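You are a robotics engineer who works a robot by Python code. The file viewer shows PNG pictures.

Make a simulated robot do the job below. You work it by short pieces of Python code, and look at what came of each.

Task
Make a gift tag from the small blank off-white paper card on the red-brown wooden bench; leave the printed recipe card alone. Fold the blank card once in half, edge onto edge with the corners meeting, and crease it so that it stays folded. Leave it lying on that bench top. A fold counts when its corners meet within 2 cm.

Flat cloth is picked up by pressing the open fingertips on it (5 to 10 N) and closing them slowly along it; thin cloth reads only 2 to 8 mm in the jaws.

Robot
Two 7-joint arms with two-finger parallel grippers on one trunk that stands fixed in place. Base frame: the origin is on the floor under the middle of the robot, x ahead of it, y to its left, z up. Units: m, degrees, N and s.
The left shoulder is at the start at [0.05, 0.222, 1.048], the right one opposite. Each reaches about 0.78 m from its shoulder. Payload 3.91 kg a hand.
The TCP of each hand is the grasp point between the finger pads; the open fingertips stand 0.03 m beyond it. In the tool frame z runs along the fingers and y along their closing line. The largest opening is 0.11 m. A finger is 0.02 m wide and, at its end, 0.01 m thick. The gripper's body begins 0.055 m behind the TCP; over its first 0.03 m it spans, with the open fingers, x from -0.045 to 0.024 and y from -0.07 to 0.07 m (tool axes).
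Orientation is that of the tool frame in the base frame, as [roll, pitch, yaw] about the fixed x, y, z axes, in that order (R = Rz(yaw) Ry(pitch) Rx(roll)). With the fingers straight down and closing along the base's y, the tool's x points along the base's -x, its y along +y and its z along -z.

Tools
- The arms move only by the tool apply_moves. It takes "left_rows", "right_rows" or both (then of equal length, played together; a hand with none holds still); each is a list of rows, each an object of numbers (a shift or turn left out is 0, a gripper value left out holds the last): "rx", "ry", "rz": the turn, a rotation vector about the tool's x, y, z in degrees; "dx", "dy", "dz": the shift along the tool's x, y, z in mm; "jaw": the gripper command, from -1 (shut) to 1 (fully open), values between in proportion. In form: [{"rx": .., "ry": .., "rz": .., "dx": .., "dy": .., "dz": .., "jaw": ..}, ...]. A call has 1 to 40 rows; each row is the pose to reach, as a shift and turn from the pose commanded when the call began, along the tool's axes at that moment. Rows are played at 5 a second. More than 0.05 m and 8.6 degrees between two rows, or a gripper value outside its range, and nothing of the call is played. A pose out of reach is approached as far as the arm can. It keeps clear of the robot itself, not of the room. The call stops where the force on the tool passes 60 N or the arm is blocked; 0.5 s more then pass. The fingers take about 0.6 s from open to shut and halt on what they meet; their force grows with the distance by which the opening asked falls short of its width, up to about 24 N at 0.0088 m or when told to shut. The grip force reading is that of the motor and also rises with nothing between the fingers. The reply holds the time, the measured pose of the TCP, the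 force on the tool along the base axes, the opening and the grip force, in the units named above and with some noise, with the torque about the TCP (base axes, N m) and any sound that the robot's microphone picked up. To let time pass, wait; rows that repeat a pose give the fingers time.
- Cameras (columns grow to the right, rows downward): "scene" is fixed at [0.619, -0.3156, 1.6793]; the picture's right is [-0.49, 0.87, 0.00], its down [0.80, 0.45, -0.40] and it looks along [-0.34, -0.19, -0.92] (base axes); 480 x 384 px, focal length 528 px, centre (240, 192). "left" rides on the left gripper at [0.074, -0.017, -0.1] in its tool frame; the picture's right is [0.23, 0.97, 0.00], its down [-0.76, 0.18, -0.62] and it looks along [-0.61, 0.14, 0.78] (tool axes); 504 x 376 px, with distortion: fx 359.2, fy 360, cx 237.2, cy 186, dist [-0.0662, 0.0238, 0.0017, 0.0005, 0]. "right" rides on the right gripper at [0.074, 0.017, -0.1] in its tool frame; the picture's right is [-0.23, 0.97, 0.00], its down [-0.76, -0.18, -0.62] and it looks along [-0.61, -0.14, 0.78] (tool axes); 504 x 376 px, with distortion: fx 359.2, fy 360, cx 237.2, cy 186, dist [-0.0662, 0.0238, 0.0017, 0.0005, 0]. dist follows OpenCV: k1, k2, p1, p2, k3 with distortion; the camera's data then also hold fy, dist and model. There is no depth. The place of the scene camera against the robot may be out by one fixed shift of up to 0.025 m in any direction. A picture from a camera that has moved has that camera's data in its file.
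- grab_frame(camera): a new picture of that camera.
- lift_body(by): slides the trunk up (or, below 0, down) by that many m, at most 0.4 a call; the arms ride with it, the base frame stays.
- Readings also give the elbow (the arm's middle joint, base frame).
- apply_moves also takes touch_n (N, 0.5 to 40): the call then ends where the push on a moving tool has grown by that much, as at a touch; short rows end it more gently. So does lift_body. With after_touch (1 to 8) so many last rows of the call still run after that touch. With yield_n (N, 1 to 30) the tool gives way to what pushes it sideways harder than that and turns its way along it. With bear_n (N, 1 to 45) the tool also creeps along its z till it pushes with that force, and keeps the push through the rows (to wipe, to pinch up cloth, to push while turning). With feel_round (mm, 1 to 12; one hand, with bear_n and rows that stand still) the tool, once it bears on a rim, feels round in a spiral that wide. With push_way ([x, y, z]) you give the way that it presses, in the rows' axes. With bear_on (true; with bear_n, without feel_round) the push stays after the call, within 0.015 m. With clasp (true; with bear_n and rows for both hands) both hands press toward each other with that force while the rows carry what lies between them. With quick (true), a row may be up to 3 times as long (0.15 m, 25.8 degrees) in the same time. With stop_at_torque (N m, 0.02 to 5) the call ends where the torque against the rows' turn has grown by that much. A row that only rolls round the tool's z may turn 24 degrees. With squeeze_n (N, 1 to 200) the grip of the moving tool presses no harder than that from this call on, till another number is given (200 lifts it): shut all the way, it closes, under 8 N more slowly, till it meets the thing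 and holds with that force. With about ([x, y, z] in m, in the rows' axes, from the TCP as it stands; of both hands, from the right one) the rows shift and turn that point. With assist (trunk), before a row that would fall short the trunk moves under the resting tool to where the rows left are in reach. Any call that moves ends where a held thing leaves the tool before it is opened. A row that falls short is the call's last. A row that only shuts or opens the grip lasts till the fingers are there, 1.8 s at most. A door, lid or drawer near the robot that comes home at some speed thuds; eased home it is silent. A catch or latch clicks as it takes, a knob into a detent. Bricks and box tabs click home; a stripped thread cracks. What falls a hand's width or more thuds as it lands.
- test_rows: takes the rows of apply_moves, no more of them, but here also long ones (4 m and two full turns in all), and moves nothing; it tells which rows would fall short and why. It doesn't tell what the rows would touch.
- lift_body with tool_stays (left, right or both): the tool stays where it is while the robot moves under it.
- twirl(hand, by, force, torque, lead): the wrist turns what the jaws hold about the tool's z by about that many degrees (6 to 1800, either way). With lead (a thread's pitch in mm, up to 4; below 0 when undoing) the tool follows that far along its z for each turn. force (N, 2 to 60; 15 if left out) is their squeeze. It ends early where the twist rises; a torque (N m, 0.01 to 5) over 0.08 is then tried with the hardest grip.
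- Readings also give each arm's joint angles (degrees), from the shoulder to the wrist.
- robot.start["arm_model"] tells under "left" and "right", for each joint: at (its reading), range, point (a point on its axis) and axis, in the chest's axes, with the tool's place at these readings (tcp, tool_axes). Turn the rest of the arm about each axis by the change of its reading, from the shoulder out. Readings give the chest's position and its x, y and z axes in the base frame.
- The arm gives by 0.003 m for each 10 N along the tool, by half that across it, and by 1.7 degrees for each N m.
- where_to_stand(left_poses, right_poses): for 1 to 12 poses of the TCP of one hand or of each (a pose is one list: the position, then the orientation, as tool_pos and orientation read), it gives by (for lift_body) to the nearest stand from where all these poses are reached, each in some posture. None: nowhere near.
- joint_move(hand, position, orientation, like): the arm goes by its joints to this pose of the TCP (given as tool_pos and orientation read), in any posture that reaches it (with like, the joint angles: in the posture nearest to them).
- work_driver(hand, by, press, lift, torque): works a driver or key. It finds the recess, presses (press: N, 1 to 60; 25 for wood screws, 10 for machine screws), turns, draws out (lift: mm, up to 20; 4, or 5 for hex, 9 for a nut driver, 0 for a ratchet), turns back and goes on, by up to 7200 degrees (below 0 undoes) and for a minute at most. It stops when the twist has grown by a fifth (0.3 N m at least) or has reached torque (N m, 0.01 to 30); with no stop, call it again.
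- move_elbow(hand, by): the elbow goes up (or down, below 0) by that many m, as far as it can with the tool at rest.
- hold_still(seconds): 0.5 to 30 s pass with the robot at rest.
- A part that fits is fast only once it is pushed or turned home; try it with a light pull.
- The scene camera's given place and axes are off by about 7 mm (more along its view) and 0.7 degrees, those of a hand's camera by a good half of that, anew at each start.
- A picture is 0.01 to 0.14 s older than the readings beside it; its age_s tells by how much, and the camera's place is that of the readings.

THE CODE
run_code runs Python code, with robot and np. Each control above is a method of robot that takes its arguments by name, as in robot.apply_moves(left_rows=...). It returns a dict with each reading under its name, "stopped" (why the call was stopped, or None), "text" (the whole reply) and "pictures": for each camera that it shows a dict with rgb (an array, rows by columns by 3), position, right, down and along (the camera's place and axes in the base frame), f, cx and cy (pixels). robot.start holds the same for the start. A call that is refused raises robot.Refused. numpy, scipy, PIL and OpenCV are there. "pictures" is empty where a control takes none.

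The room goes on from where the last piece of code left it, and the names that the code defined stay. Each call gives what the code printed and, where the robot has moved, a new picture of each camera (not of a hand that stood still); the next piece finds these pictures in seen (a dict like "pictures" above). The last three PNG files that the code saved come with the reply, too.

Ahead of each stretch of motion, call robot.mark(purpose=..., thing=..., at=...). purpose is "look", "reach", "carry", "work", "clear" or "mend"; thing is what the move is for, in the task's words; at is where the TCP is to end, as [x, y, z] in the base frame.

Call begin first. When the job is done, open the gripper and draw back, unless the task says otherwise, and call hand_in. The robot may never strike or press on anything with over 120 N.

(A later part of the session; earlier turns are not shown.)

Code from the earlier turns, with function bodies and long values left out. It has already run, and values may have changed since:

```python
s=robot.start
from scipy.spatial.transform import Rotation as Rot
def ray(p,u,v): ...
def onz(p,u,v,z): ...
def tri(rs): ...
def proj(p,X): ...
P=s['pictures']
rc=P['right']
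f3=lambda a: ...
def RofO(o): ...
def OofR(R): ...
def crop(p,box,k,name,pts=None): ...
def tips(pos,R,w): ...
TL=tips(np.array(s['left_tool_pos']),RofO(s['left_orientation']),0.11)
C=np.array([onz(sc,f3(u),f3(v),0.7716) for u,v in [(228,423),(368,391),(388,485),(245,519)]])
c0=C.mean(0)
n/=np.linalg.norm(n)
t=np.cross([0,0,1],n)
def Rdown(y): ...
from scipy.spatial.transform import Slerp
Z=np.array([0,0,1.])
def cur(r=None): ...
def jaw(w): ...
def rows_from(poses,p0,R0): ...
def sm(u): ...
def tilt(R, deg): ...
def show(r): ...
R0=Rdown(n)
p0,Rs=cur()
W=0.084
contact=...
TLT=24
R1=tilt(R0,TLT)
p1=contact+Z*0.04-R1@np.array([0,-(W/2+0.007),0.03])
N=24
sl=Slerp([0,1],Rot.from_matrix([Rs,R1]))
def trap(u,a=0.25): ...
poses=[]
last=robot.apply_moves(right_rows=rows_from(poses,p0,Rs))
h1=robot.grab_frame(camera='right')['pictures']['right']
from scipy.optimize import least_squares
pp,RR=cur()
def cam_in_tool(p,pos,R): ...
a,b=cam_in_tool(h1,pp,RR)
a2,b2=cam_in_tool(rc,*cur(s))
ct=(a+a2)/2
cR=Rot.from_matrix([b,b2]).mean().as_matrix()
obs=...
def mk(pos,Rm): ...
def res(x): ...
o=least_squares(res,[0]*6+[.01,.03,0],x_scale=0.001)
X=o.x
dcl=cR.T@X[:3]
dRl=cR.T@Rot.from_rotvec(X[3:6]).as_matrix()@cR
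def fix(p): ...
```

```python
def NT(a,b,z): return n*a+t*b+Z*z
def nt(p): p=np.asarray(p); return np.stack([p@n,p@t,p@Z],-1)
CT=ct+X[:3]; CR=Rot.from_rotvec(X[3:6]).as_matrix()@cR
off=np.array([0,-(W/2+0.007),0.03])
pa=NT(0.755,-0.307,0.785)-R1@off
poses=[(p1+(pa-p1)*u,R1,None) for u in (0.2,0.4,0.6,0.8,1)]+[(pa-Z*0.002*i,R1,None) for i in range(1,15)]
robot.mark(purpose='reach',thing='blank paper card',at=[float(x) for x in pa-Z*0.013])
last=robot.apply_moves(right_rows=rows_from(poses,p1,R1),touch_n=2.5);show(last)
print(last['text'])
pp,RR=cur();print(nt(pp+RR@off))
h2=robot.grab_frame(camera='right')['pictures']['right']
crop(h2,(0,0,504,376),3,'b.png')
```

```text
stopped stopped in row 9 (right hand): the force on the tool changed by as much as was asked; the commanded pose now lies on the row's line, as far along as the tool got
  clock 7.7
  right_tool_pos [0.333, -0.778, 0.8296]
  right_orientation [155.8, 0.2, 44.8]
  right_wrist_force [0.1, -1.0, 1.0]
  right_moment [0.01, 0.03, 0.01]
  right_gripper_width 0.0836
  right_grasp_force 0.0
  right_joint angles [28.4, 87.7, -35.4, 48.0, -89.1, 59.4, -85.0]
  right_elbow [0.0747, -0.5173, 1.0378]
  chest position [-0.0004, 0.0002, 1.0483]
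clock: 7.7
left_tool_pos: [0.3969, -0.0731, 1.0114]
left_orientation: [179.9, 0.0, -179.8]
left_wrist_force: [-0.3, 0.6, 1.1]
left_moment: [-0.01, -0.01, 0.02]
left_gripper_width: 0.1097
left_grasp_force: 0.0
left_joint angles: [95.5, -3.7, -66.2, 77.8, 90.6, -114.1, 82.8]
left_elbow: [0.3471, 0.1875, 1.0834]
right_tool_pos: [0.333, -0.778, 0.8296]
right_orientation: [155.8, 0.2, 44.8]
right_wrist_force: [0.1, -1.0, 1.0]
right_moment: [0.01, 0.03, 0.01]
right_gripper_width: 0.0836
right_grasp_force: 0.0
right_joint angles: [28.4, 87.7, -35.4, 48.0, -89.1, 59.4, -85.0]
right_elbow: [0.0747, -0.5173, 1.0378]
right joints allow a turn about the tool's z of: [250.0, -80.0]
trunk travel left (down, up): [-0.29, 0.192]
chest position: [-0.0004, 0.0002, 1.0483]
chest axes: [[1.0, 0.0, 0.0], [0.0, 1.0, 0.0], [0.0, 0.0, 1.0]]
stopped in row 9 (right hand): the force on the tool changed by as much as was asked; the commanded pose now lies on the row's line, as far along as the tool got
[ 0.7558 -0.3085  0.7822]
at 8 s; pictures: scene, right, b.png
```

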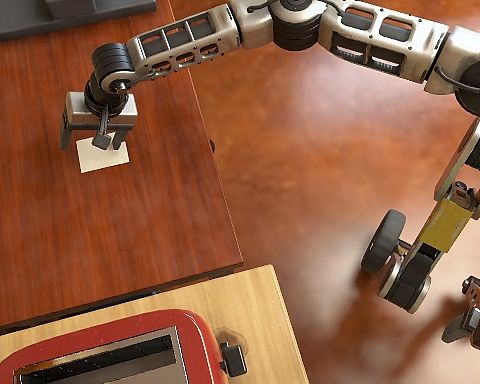

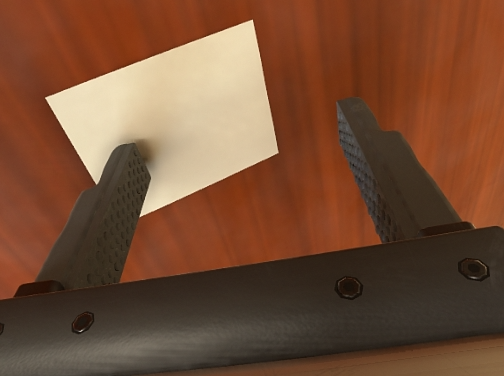

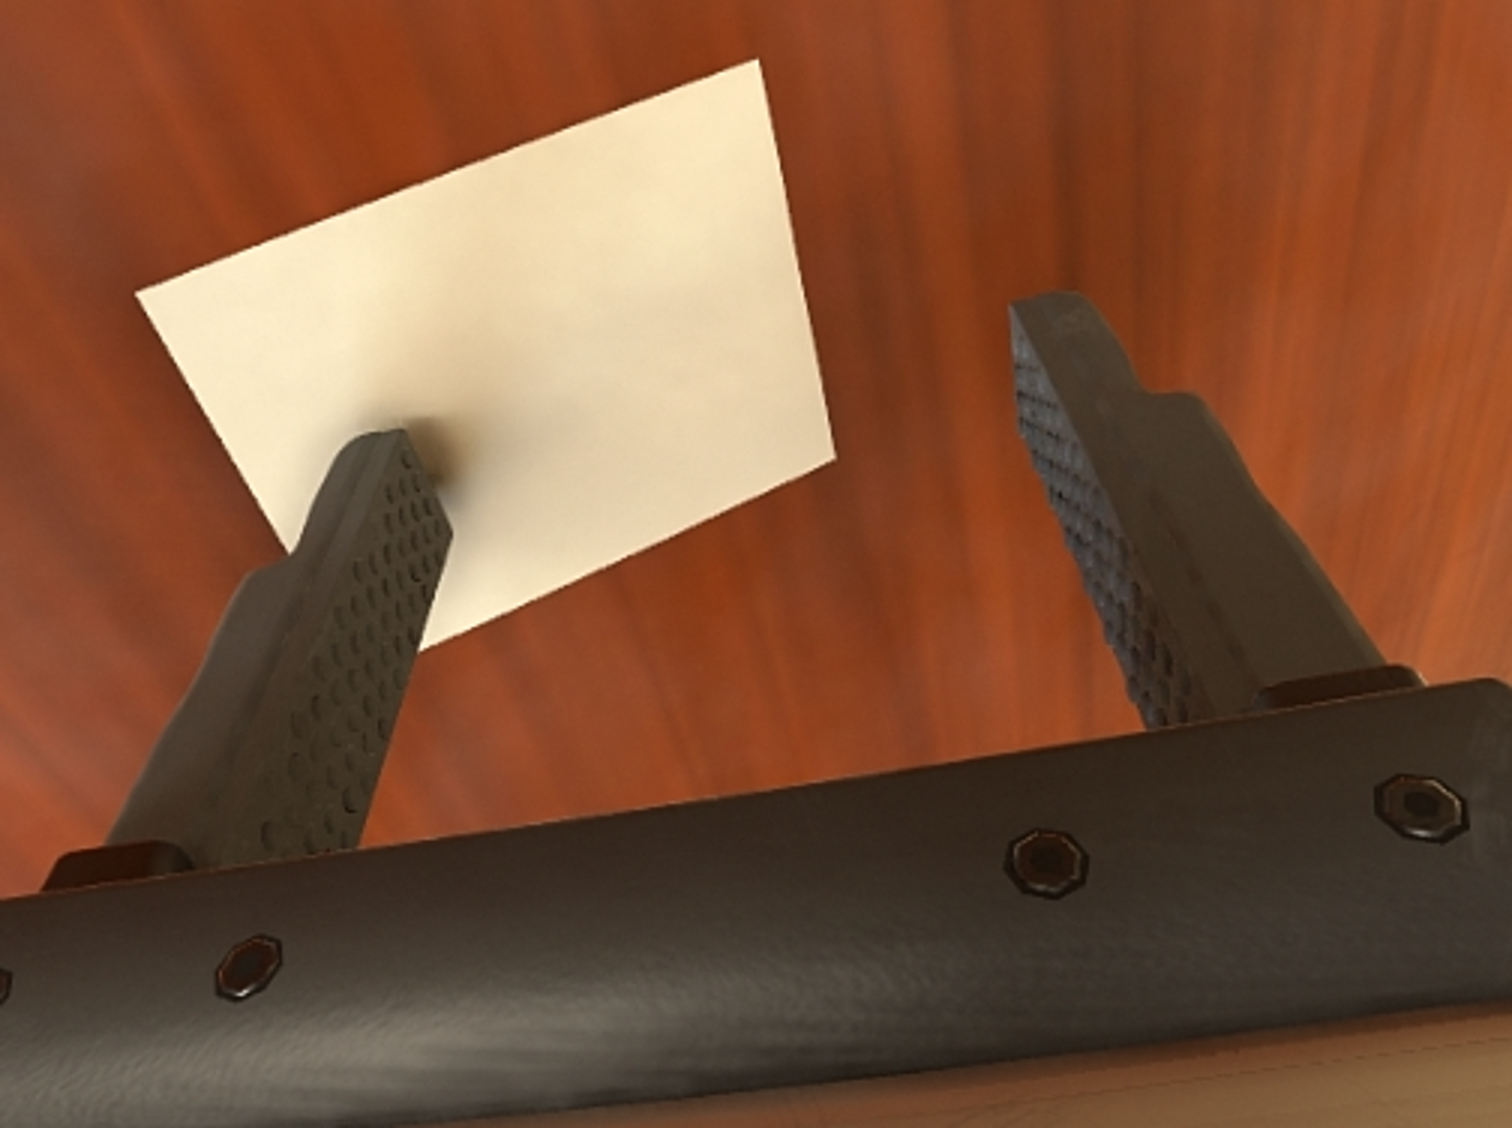

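```python
def hc(p,pos,R):
    M=R@CR; d=dict(p); d.update(position=pos+R@CT,right=M[:,0],down=M[:,1],along=M[:,2]); return d
def look(k=6):
    rs=[robot.grab_frame(camera='right') for _ in range(k)]
    img=np.mean([r['pictures']['right']['rgb'].astype(float) for r in rs],0).round().astype(np.uint8)
    ps=[r['pictures']['right'] for r in rs]
    d=dict(ps[-1]);d['rgb']=img
    for key in ['position','right','down','along']: d[key]=np.mean([q[key] for q in ps],0)
    return d,rs
h2,rs=look()
print(rs[0].keys()); print([r['pictures']['right']['position'] for r in rs]); print([r.get('right_tool_pos') for r in rs],[r.get('clock') for r in rs])
print(cam_in_tool(h2,pp,RR))
for A,B in [(fix(h1),fix(h2)),(hc(h1,np.array([0.3353, -0.7839, 0.8603]),RR),hc(h2,pp,RR))]:
    for (u,v),(u2,v2) in zip([(83,230),(635,26),(728,393)],[(135,293),(758,58),(836,458)]):
        x,e=tri([ray(A,f3(u),f3(v)),ray(B,f3(u2),f3(v2))]);print(nt(x),e[0],nt(onz(B,f3(u2),f3(v2),0.781)),nt(onz(A,f3(u),f3(v),0.781)))
for dn in [0.07,0.08,0.09,0.1]:
    for dt in [0,0.02]:
        p=NT(0.783-dn,-0.305+dt,0.81);print(dn,dt,np.linalg.norm(p[:2]-[0.05,-0.222]))
```

```text
dict_keys(['stopped', 'text', 'taken', 'pictures'])
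[array([ 0.3687, -0.7073,  0.9282]), array([ 0.3687, -0.7073,  0.9282]), array([ 0.3687, -0.7073,  0.9282]), array([ 0.3687, -0.7073,  0.9282]), array([ 0.3687, -0.7073,  0.9282]), array([ 0.3687, -0.7073,  0.9282])]
[None, None, None, None, None, None] [None, None, None, None, None, None]
(array([ 0.0748,  0.0177, -0.1004]), array([[-0.228 , -0.7629, -0.605 ],
       [ 0.9737, -0.1779, -0.1425],
       [ 0.0011, -0.6216,  0.7834]]))
[ 0.7349 -0.2735  0.7602] 0.0003264812100257364 [ 0.7381 -0.2681  0.781 ] [ 0.739  -0.2692  0.781 ]
[ 0.8283 -0.2686  0.7777] 0.0003791580327820577 [ 0.827  -0.2674  0.781 ] [ 0.827  -0.2683  0.781 ]
[ 0.8276 -0.3366  0.7807] 6.721290279854188e-05 [ 0.8276 -0.3364  0.781 ] [ 0.8275 -0.3365  0.781 ]
[ 0.74   -0.2679  0.7894] 0.0006669044609597448 [ 0.7392 -0.27    0.781 ] [ 0.7377 -0.2698  0.781 ]
[ 0.824  -0.2675  0.7874] 2.4901489928319835e-05 [ 0.8268 -0.2692  0.781 ] [ 0.8261 -0.2687  0.781 ]
[ 0.8257 -0.335   0.7844] 0.00030727211157613633 [ 0.8274 -0.3372  0.781 ] [ 0.8266 -0.3372  0.781 ]
0.07 0 0.5516098497342165
0.07 0.02 0.5452294264449828
0.08 0 0.5421991209797463
0.08 0.02 0.535706624869368
0.09 0 0.5328098603241258
0.09 0.02 0.5262015283105272
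0.1 0 0.5234432230204334
0.1 0.02 0.51671511383328
at 8 s; pictures: none, as the robot has not moved
```

```python
cs=NT(0.755,-0.307,0.782); ps=cs-R1@off
N=14;poses=[]
for i in range(1,N+1):
    u=sm((i-1)/(N-1)); Ri=tilt(R0,TLT+(6-TLT)*u)
    poses.append((cs-n*0.085*u-Ri@off,Ri,None))
rows=rows_from(poses,ps,R1)
tr=robot.test_rows(right_rows=rows)['text'];print(tr)
if 'every row' in tr:
    robot.mark(purpose='work',thing='blank paper card (slide it into reach)',at=[float(x) for x in poses[-1][0]])
    last=robot.apply_moves(right_rows=rows,bear_n=4,push_way=[float(x) for x in R1.T@(-Z)]);show(last)
    print(last['text'].split('chest axes')[-1])
    Rc=poses[-1][1];pc=poses[-1][0]
    pp,RR=cur();print(nt(pp+RR@off),nt(pc),nt(pp))
    h3,_=look(3)
    crop(h3,(0,0,504,376),3,'b.png')
```

```text
every row is in reach
stopped None
  clock 10.8
  right_tool_pos [0.2821, -0.7271, 0.8165]
  right_orientation [174.1, 0.0, 44.4]
  right_wrist_force [0.4, -0.2, 2.4]
  right_moment [0.05, 0.02, -0.04]
  right_gripper_width 0.0836
  right_grasp_force 0.1
  right_joint angles [22.9, 94.2, -40.9, 55.0, -77.0, 71.9, -83.0]
  right_elbow [0.0609, -0.5176, 1.0637]
  chest position [-0.0004, 0.0003, 1.0483]
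: [[1.0, 0.0, 0.0], [0.0, 1.0, -0.0001], [0.0, 0.0001, 1.0]]
[ 0.6705 -0.3087  0.7816] [ 0.7156 -0.307   0.817 ] [ 0.7162 -0.3088  0.8165]
at 11 s; pictures: scene, right, b.png
```

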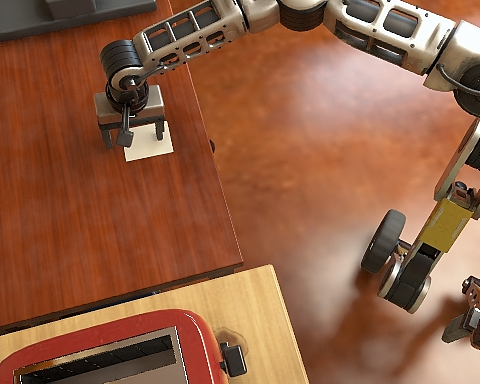

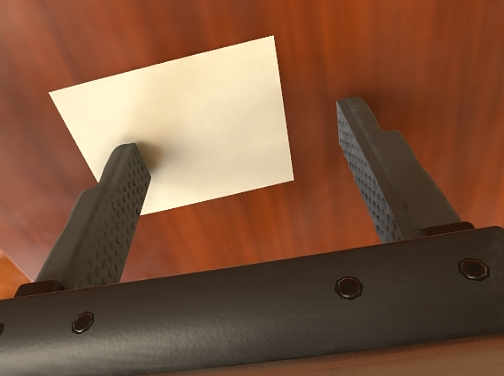

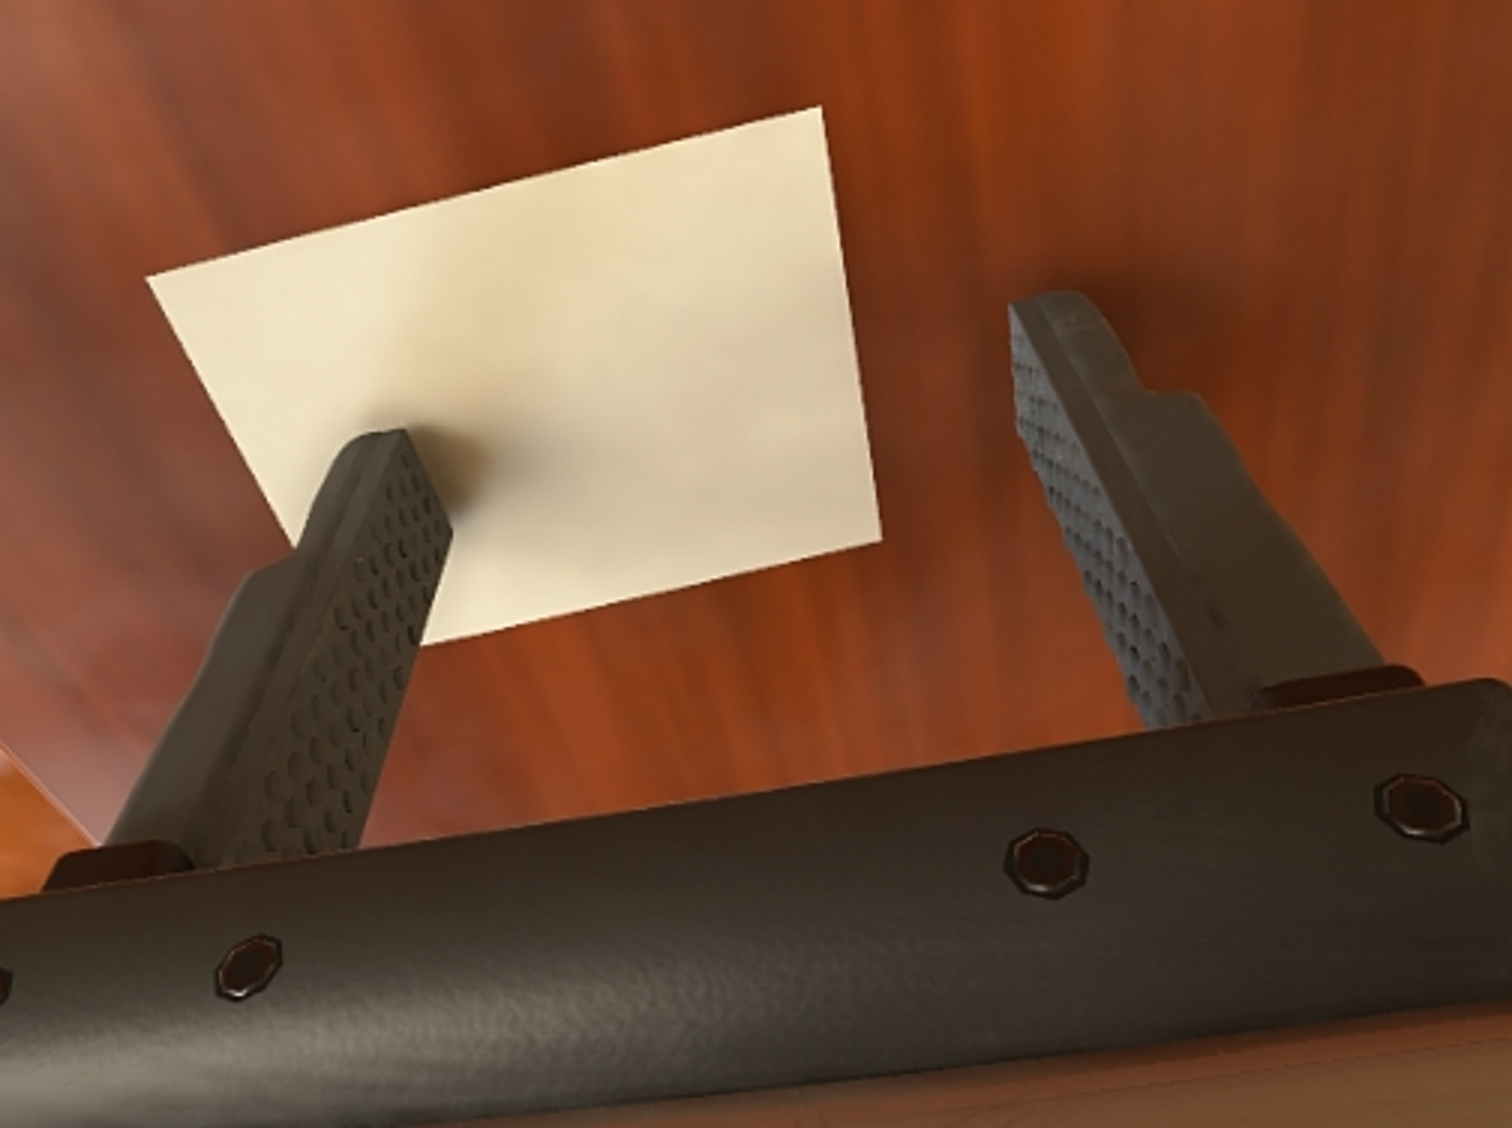

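```python
cam=hc(h3,pc-Z*0.0005,Rc)
for z in [0.778,0.7795,0.781]:
    Q=np.array([onz(cam,f3(u),f3(v),z) for u,v in [(146,277),(821,105),(882,540)]])
    print(z,nt(Q),np.linalg.norm(np.diff(Q,axis=0),axis=1),nt((Q[0]+Q[2])/2))
Q=np.array([onz(cam,f3(u),f3(v),0.780) for u,v in [(146,277),(821,105),(882,540)]])
cc=(Q[0]+Q[2])/2
e1=nt(Q[1]-Q[0]);e2=nt(Q[1]-Q[2]);ang=(np.arctan2(e1[1],e1[0])+np.arctan2(-e2[0],e2[1]))/2;print(np.degrees(ang))
n2=np.cos(ang)*n+np.sin(ang)*t
R2=Rdown(n2); p2=cc.copy();p2[2]=0.8145
sl=Slerp([0,1],Rot.from_matrix([Rc,R2]))
st=pc-Z*0.0008
poses=[]
for u,h in [(0,0.004),(0.15,0.006),(0.5,0.006),(0.85,0.004),(1,0.001),(1,0)]:
    poses.append((st+(p2-st)*u+Z*h,sl(u).as_matrix(),None))
robot.mark(purpose='reach',thing='both short edges of the blank paper card',at=[float(x) for x in p2-Z*0.003])
last=robot.apply_moves(right_rows=rows_from(poses,st,Rc));show(last)
pc,Rc=p2,R2
pp,RR=cur();print(nt(pp),nt(pc))
h4,_=look(3)
crop(h4,(0,0,504,376),3,'b.png')
```

```text
0.778 [[ 0.6525 -0.269   0.778 ]
 [ 0.7422 -0.2707  0.778 ]
 [ 0.7407 -0.3403  0.778 ]] [0.0897 0.0697] [ 0.6966 -0.3047  0.778 ]
0.7795 [[ 0.6533 -0.2686  0.7795]
 [ 0.742  -0.2702  0.7795]
 [ 0.7405 -0.3391  0.7795]] [0.0888 0.0689] [ 0.6969 -0.3039  0.7795]
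0.781 [[ 0.654  -0.2682  0.781 ]
 [ 0.7418 -0.2698  0.781 ]
 [ 0.7403 -0.3379  0.781 ]] [0.0878 0.0682] [ 0.6972 -0.3031  0.781 ]
-1.1461170291862277
stopped None
  clock 12.2
  right_tool_pos [0.2721, -0.7094, 0.8135]
  right_orientation [-179.9, 0.1, 43.2]
  right_wrist_force [-0.3, -0.4, -0.4]
  right_moment [0.0, 0.01, -0.02]
  right_gripper_width 0.0838
  right_grasp_force 0.1
  right_joint angles [22.6, 93.6, -39.7, 55.0, -77.4, 78.2, -81.4]
  right_elbow [0.0644, -0.5184, 1.0586]
  chest position [-0.0003, 0.0001, 1.0483]
[ 0.6965 -0.3035  0.8135] [ 0.697  -0.3036  0.8145]
at 12 s; pictures: scene, right, b.png
```

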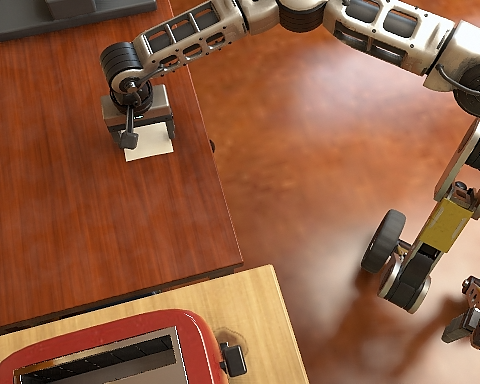

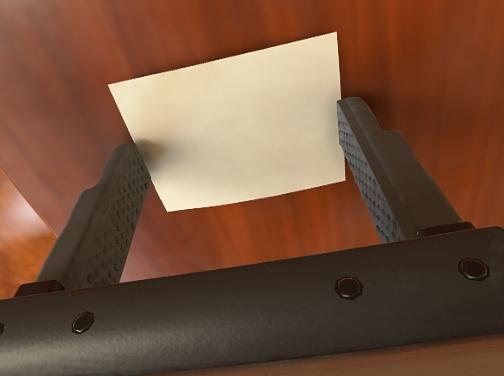

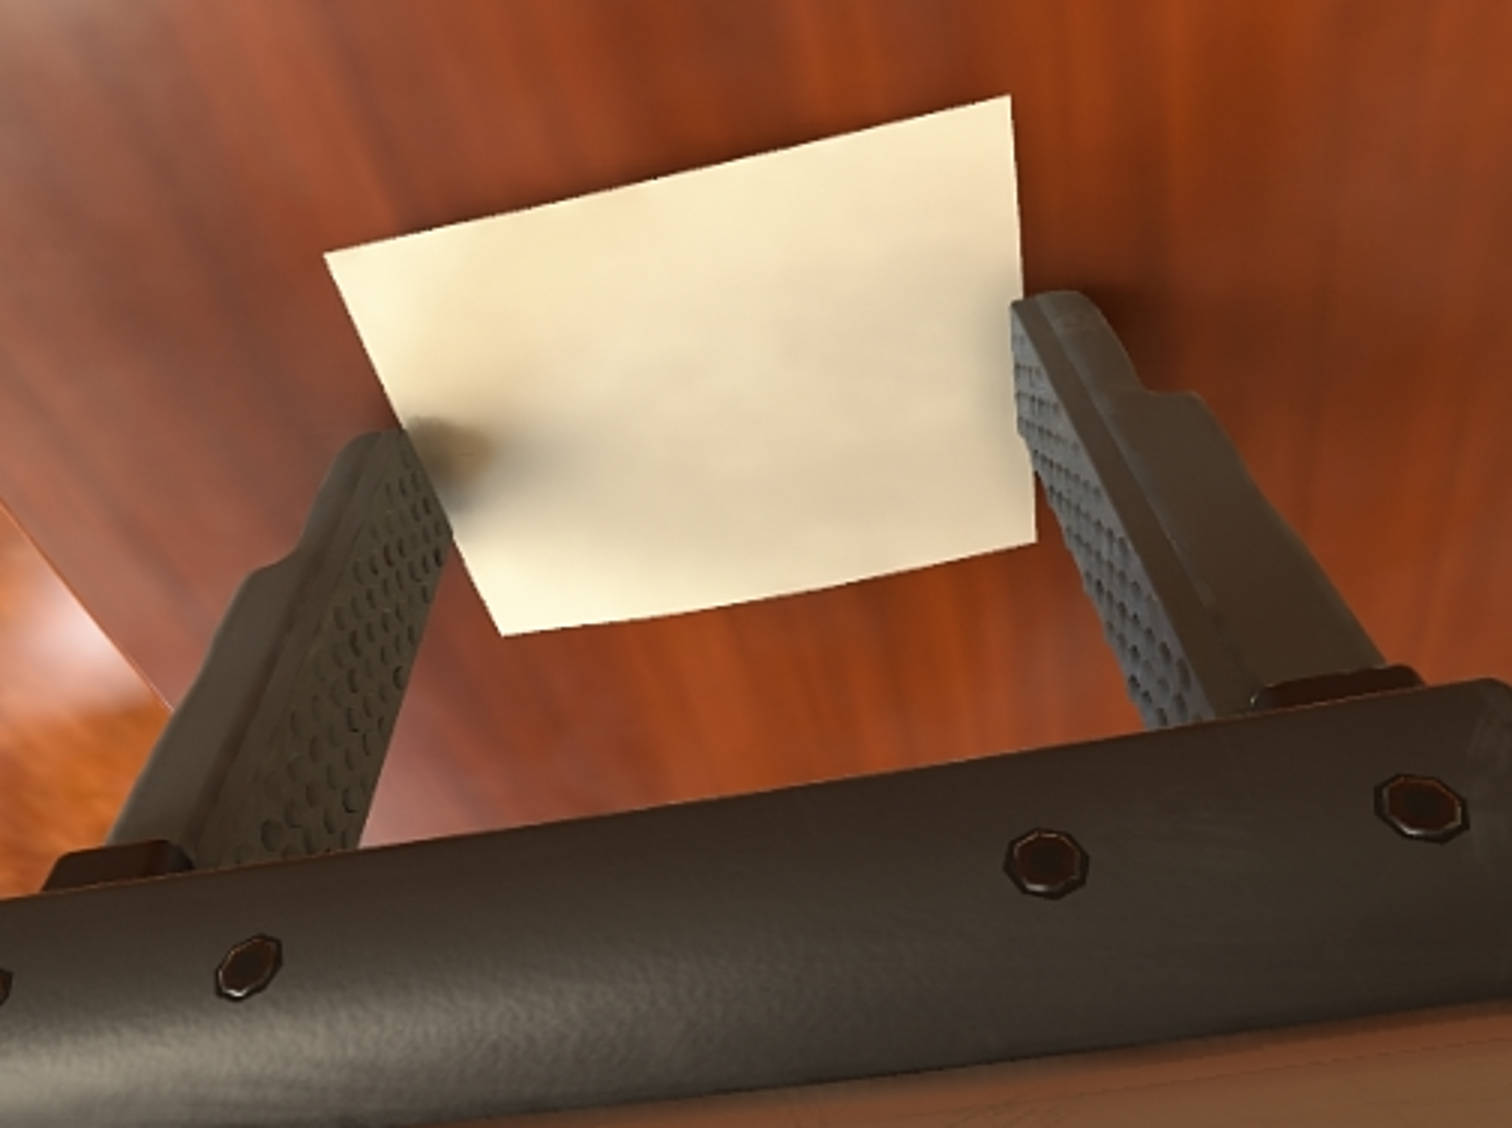

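```python
ctool=hc(h4,np.zeros(3),np.eye(3))
for zt in [0.032,0.034,0.036]:
    Q=np.array([onz(ctool,f3(u),f3(v),zt) for u,v in [(323,254),(1010,95),(1036,541),(503,636)]])
    print(zt,Q[:,:2].ravel()*1000)
g=robot.grab_frame(camera='scene')['pictures']['scene']
crop(g,(90,80,210,176),10,'c.png')
h4b,_=look(3)
crop(h4b,(90,20,370,230),5,'b.png')
```

```text
0.032 [ 35.1965 -42.7765  35.3881  43.9199 -31.6536  43.826  -32.4475 -42.4878]
0.034 [ 34.5605 -43.7175  34.755   44.3097 -33.3157  44.2144 -34.1217 -43.4243]
0.036 [ 33.9246 -44.6584  34.122   44.6995 -34.9778  44.6028 -35.796  -44.3608]
at 12 s; pictures: c.png, b.png
```

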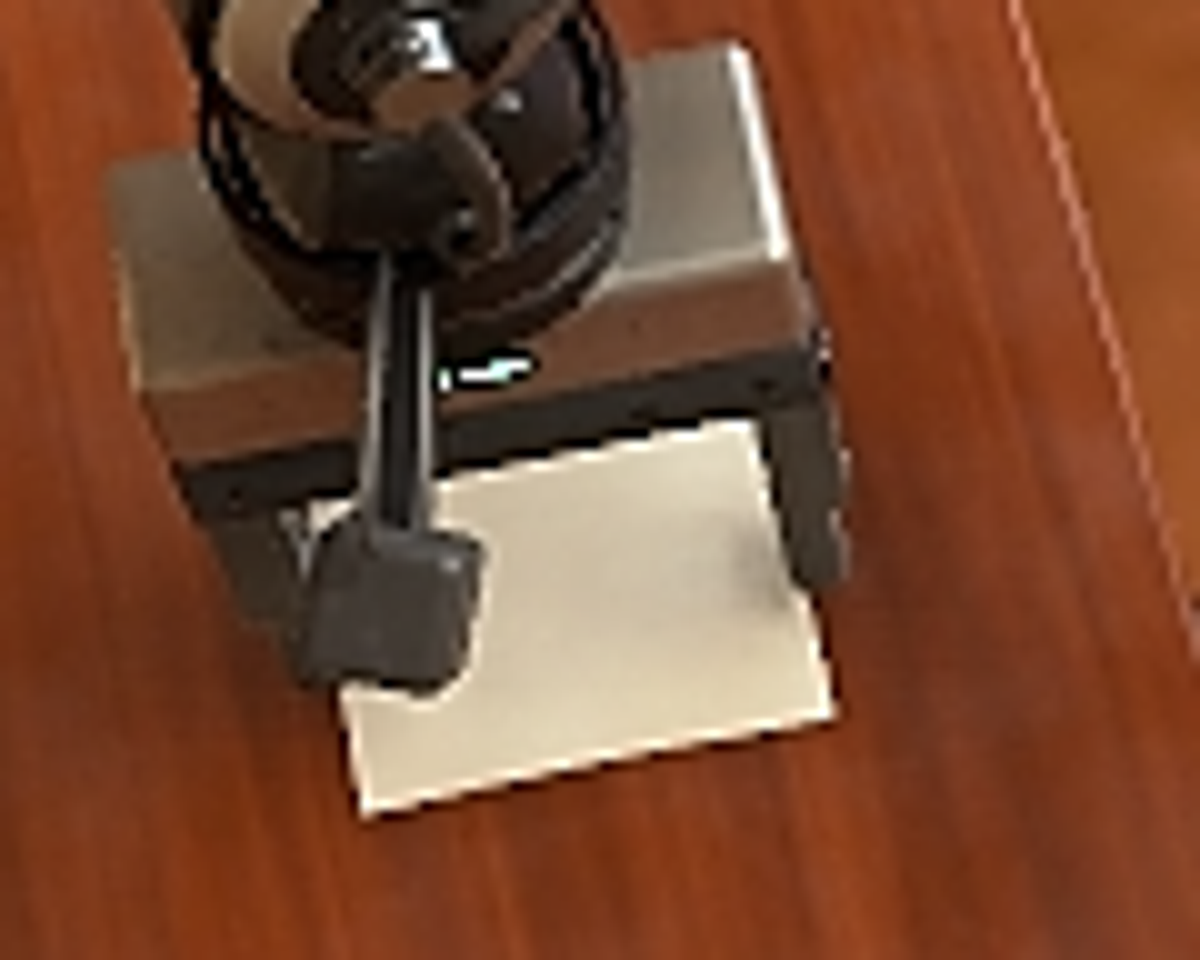

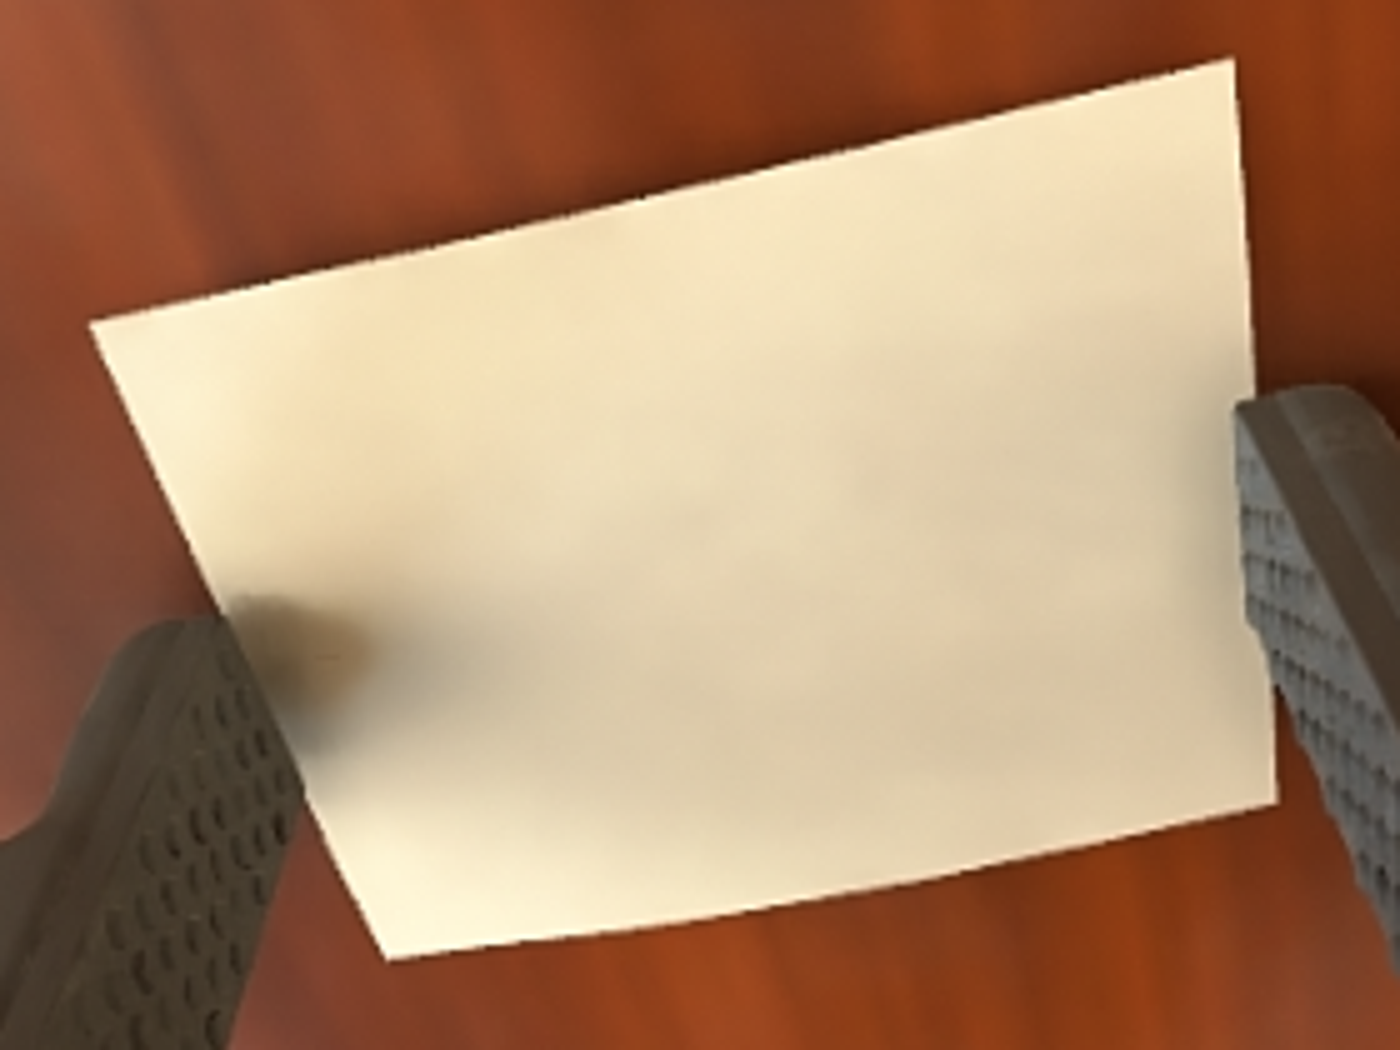

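```python
robot.mark(purpose='work',thing='blank paper card (fold it in half)',at=[float(x) for x in p2-Z*0.003])
rows=[dict(dy=0.4,jaw=jaw(0.0805)),dict(dy=0.4,dz=0.5,jaw=jaw(0.0805))]
last=robot.apply_moves(right_rows=rows)
rows=[dict(jaw=jaw(0.0805)) for _ in range(4)]+[dict(jaw=jaw(0.0805-0.0032*i)) for i in range(1,7)]
last=robot.apply_moves(right_rows=rows,bear_n=7);show(last)
print(last['text'].split('chest axes')[-1])
pp,RR=cur();print(nt(pp))
h5,_=look(2)
crop(h5,(0,0,504,376),3,'b.png')
g=robot.grab_frame(camera='scene')['pictures']['scene']
crop(g,(90,80,210,176),8,'c.png')
```

```text
stopped None
  clock 15.8
  right_tool_pos [0.2709, -0.7094, 0.8113]
  right_orientation [179.8, -0.1, 43.2]
  right_wrist_force [0.1, 0.0, 6.5]
  right_moment [0.11, 0.09, 0.0]
  right_gripper_width 0.0618
  right_grasp_force 1.0
  right_joint angles [22.3, 93.4, -40.0, 54.8, -77.0, 77.5, -81.6]
  right_elbow [0.0617, -0.5227, 1.0595]
  chest position [-0.001, 0.0005, 1.0479]
: [[1.0, 0.0, 0.0003], [0.0, 1.0, -0.0008], [-0.0003, 0.0008, 1.0]]
[ 0.6957 -0.3044  0.8113]
at 16 s; pictures: scene, right, b.png, c.png
```

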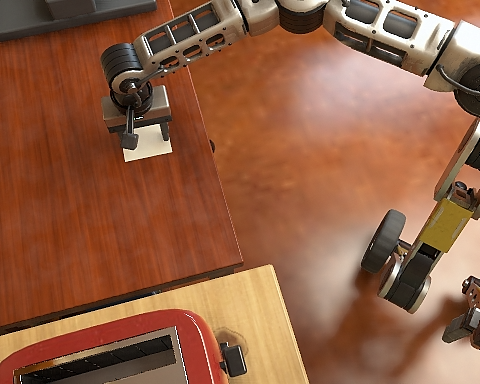

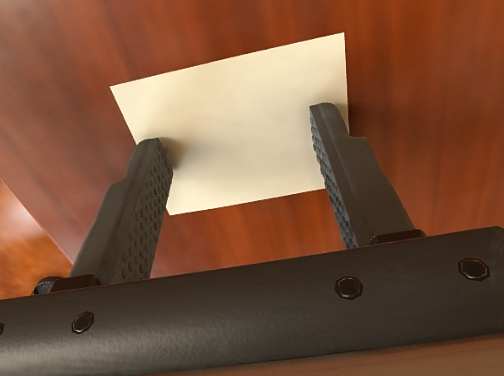

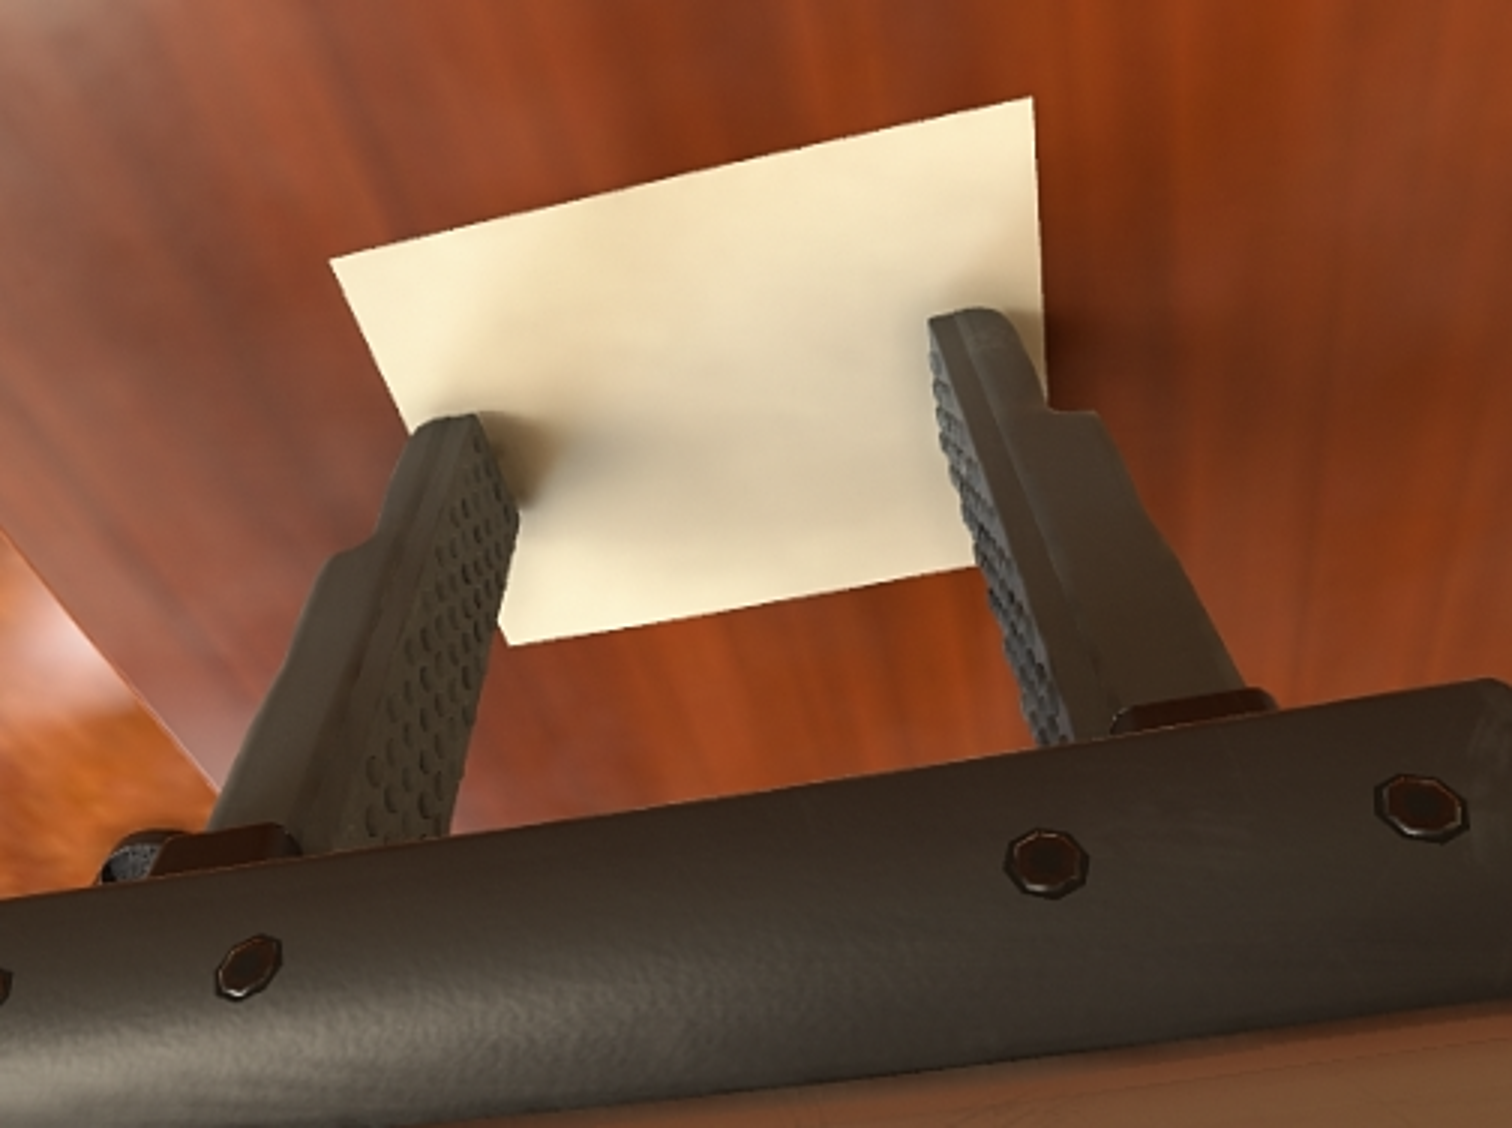

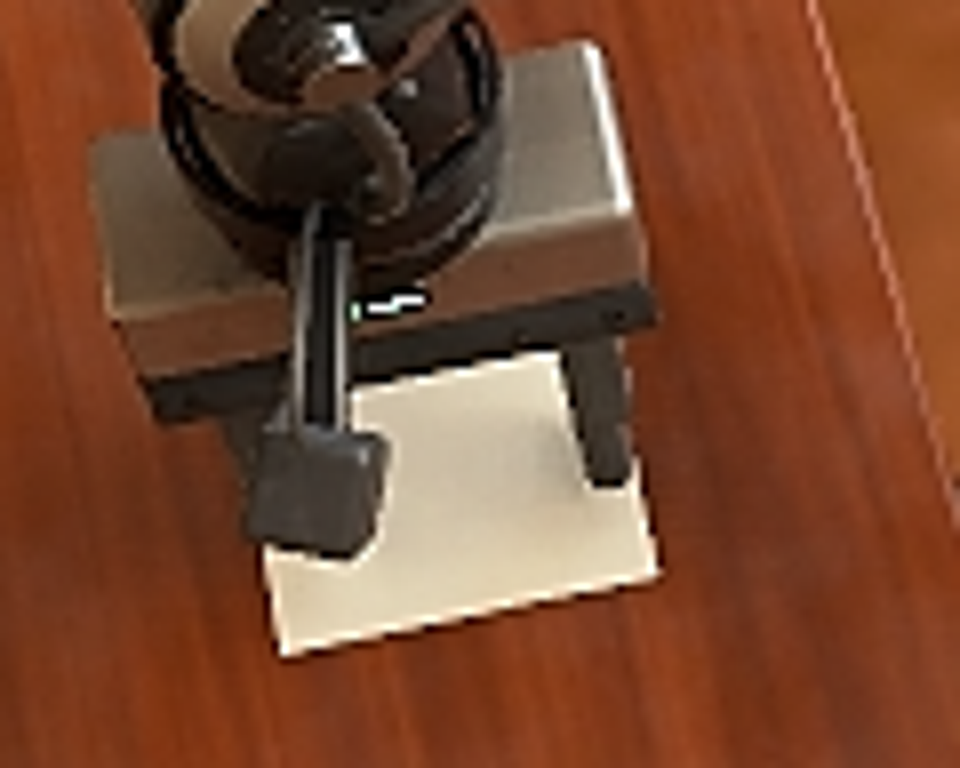

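```python
for zt in [0.031,0.032,0.033]:
    Q=np.array([onz(ctool,f3(u),f3(v),zt) for u,v in [(329,260),(1032,96),(510,646)]])
    print(zt,Q[:,:2].ravel()*1000,(Q[1]+Q[2])/2*1000)
Q=np.array([onz(ctool,f3(u),f3(v),0.032) for u,v in [(329,260),(1032,96),(510,646)]])
cx_,cy_=((Q[1]+Q[2])/2*1000)[:2]
robot.mark(purpose='mend',thing='blank paper card (fingertips outside its short edges)',at=[float(x) for x in pp+RR@np.array([cx_,cy_,1])/1000])
rows=[dict(dz=-5,jaw=jaw(0.0615)),dict(dz=-7,jaw=jaw(0.0615)),dict(dz=-7,dx=cx_/2,dy=cy_/2,rx=0.2,jaw=jaw(0.085)),dict(dz=-7,dx=cx_,dy=cy_,rx=0.35,jaw=jaw(0.097)),dict(dz=-6,dx=cx_,dy=cy_,rx=0.35,jaw=jaw(0.097)),dict(dz=-2,dx=cx_,dy=cy_,rx=0.35,jaw=jaw(0.097))]
rows=[{k:float(v) for k,v in r.items()} for r in rows]
last=robot.apply_moves(right_rows=rows);show(last)
last=robot.apply_moves(right_rows=[dict(jaw=jaw(0.097)) for _ in range(5)],bear_n=9);show(last)
print(last['text'].split('chest axes')[-1])
pp,RR=cur();print(nt(pp),nt(last['right_moment']))
h6,_=look(2)
crop(h6,(0,0,504,376),3,'b.png')
```

```text
0.031 [ 34.5886 -41.8999  35.0594  46.2188 -33.9703 -41.6499] [ 0.5445  2.2845 31.    ]
0.032 [ 34.2635 -42.3672  34.7379  46.433  -34.8257 -42.1152] [-0.0439  2.1589 32.    ]
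0.033 [ 33.9383 -42.8345  34.4164  46.6472 -35.6811 -42.5806] [-0.6324  2.0333 33.    ]
stopped None
  clock 17.3
  right_tool_pos [0.2735, -0.7108, 0.8097]
  right_orientation [180.0, 0.0, 43.3]
  right_wrist_force [-1.0, 1.5, 0.8]
  right_moment [0.0, 0.0, -0.02]
  right_gripper_width 0.0967
  right_grasp_force 0.0
  right_joint angles [22.6, 92.5, -39.0, 54.0, -78.3, 78.3, -81.8]
  right_elbow [0.0641, -0.5199, 1.0554]
  chest position [-0.0009, 0.0, 1.0479]
stopped None
  clock 18.5
  right_tool_pos [0.2733, -0.7109, 0.8097]
  right_orientation [179.8, 0.0, 43.2]
  right_wrist_force [1.7, -1.4, 10.6]
  right_moment [0.34, 0.31, 0.0]
  right_gripper_width 0.0961
  right_grasp_force 0.0
  right_joint angles [22.6, 92.4, -38.9, 53.7, -78.4, 78.3, -81.9]
  right_elbow [0.0624, -0.5182, 1.0553]
  chest position [-0.001, 0.0007, 1.048]
: [[1.0, 0.0, 0.0003], [0.0, 1.0, -0.0011], [-0.0003, 0.0011, 1.0]]
[ 0.6984 -0.3037  0.8097] [0.0174 0.4598 0.    ]
at 19 s; pictures: scene, right, b.png
```

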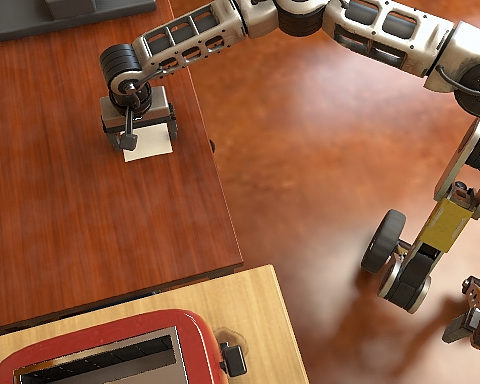

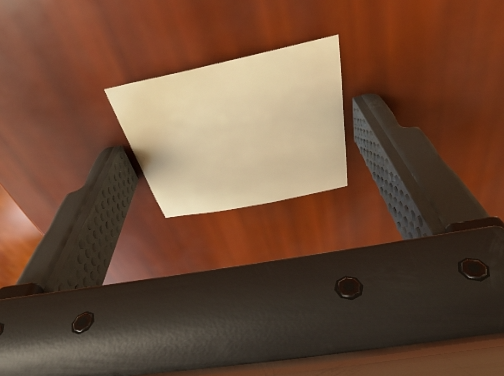

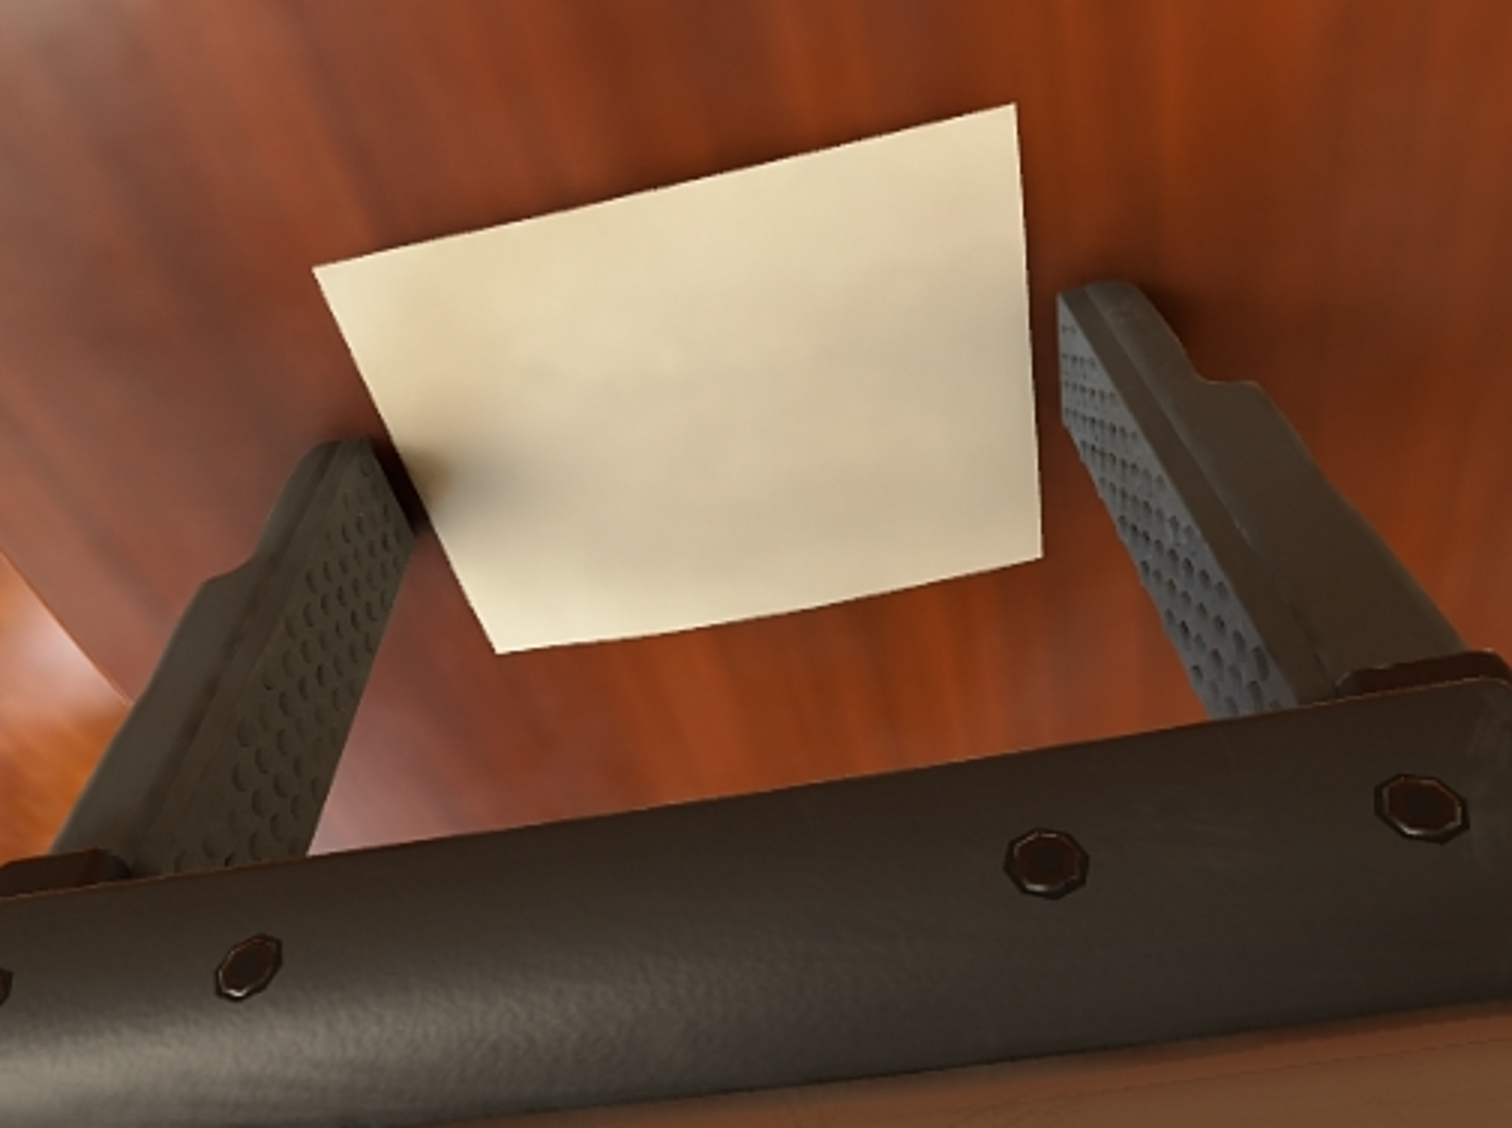

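```python
robot.mark(purpose='work',thing='blank paper card (fold it in half)',at=[float(x) for x in pp])
rows=[dict(rx=a,dy=30*np.radians(a)) for a in (0.5,1.0,1.0)]
last=robot.apply_moves(right_rows=[{k:float(v) for k,v in r.items()} for r in rows],bear_n=9)
def bal():
    F=nt(last['right_wrist_force']);M=nt(last['right_moment']);pp,RR=cur()
    rn=-(M[1]+0.03*F[0])/max(F[2],0.5)
    print('pos',nt(pp),last['right_orientation'],'F',F,'M',M,'centre of push n',round(rn,4),'w',last['right_gripper_width'],'grip',last['right_grasp_force'],last['stopped']);return rn
rn=bal()
if abs(rn)<0.025:
    rows=[dict(jaw=jaw(0.097-0.0035*i)) for i in range(1,8)]
    last=robot.apply_moves(right_rows=rows,bear_n=9);bal()
h7,_=look(2)
crop(h7,(0,0,504,376),3,'b.png')
g=robot.grab_frame(camera='scene')['pictures']['scene']
crop(g,(90,80,210,176),8,'c.png')
```

```text
pos [ 0.6996 -0.3039  0.8102] [-179.6, 0.1, 43.1] F [-5.4555  1.2988  9.2   ] M [-0.0395 -0.3539  0.02  ] centre of push n 0.0563 w 0.0953 grip 0.1 None
at 19 s; pictures: scene, b.png, c.png
```

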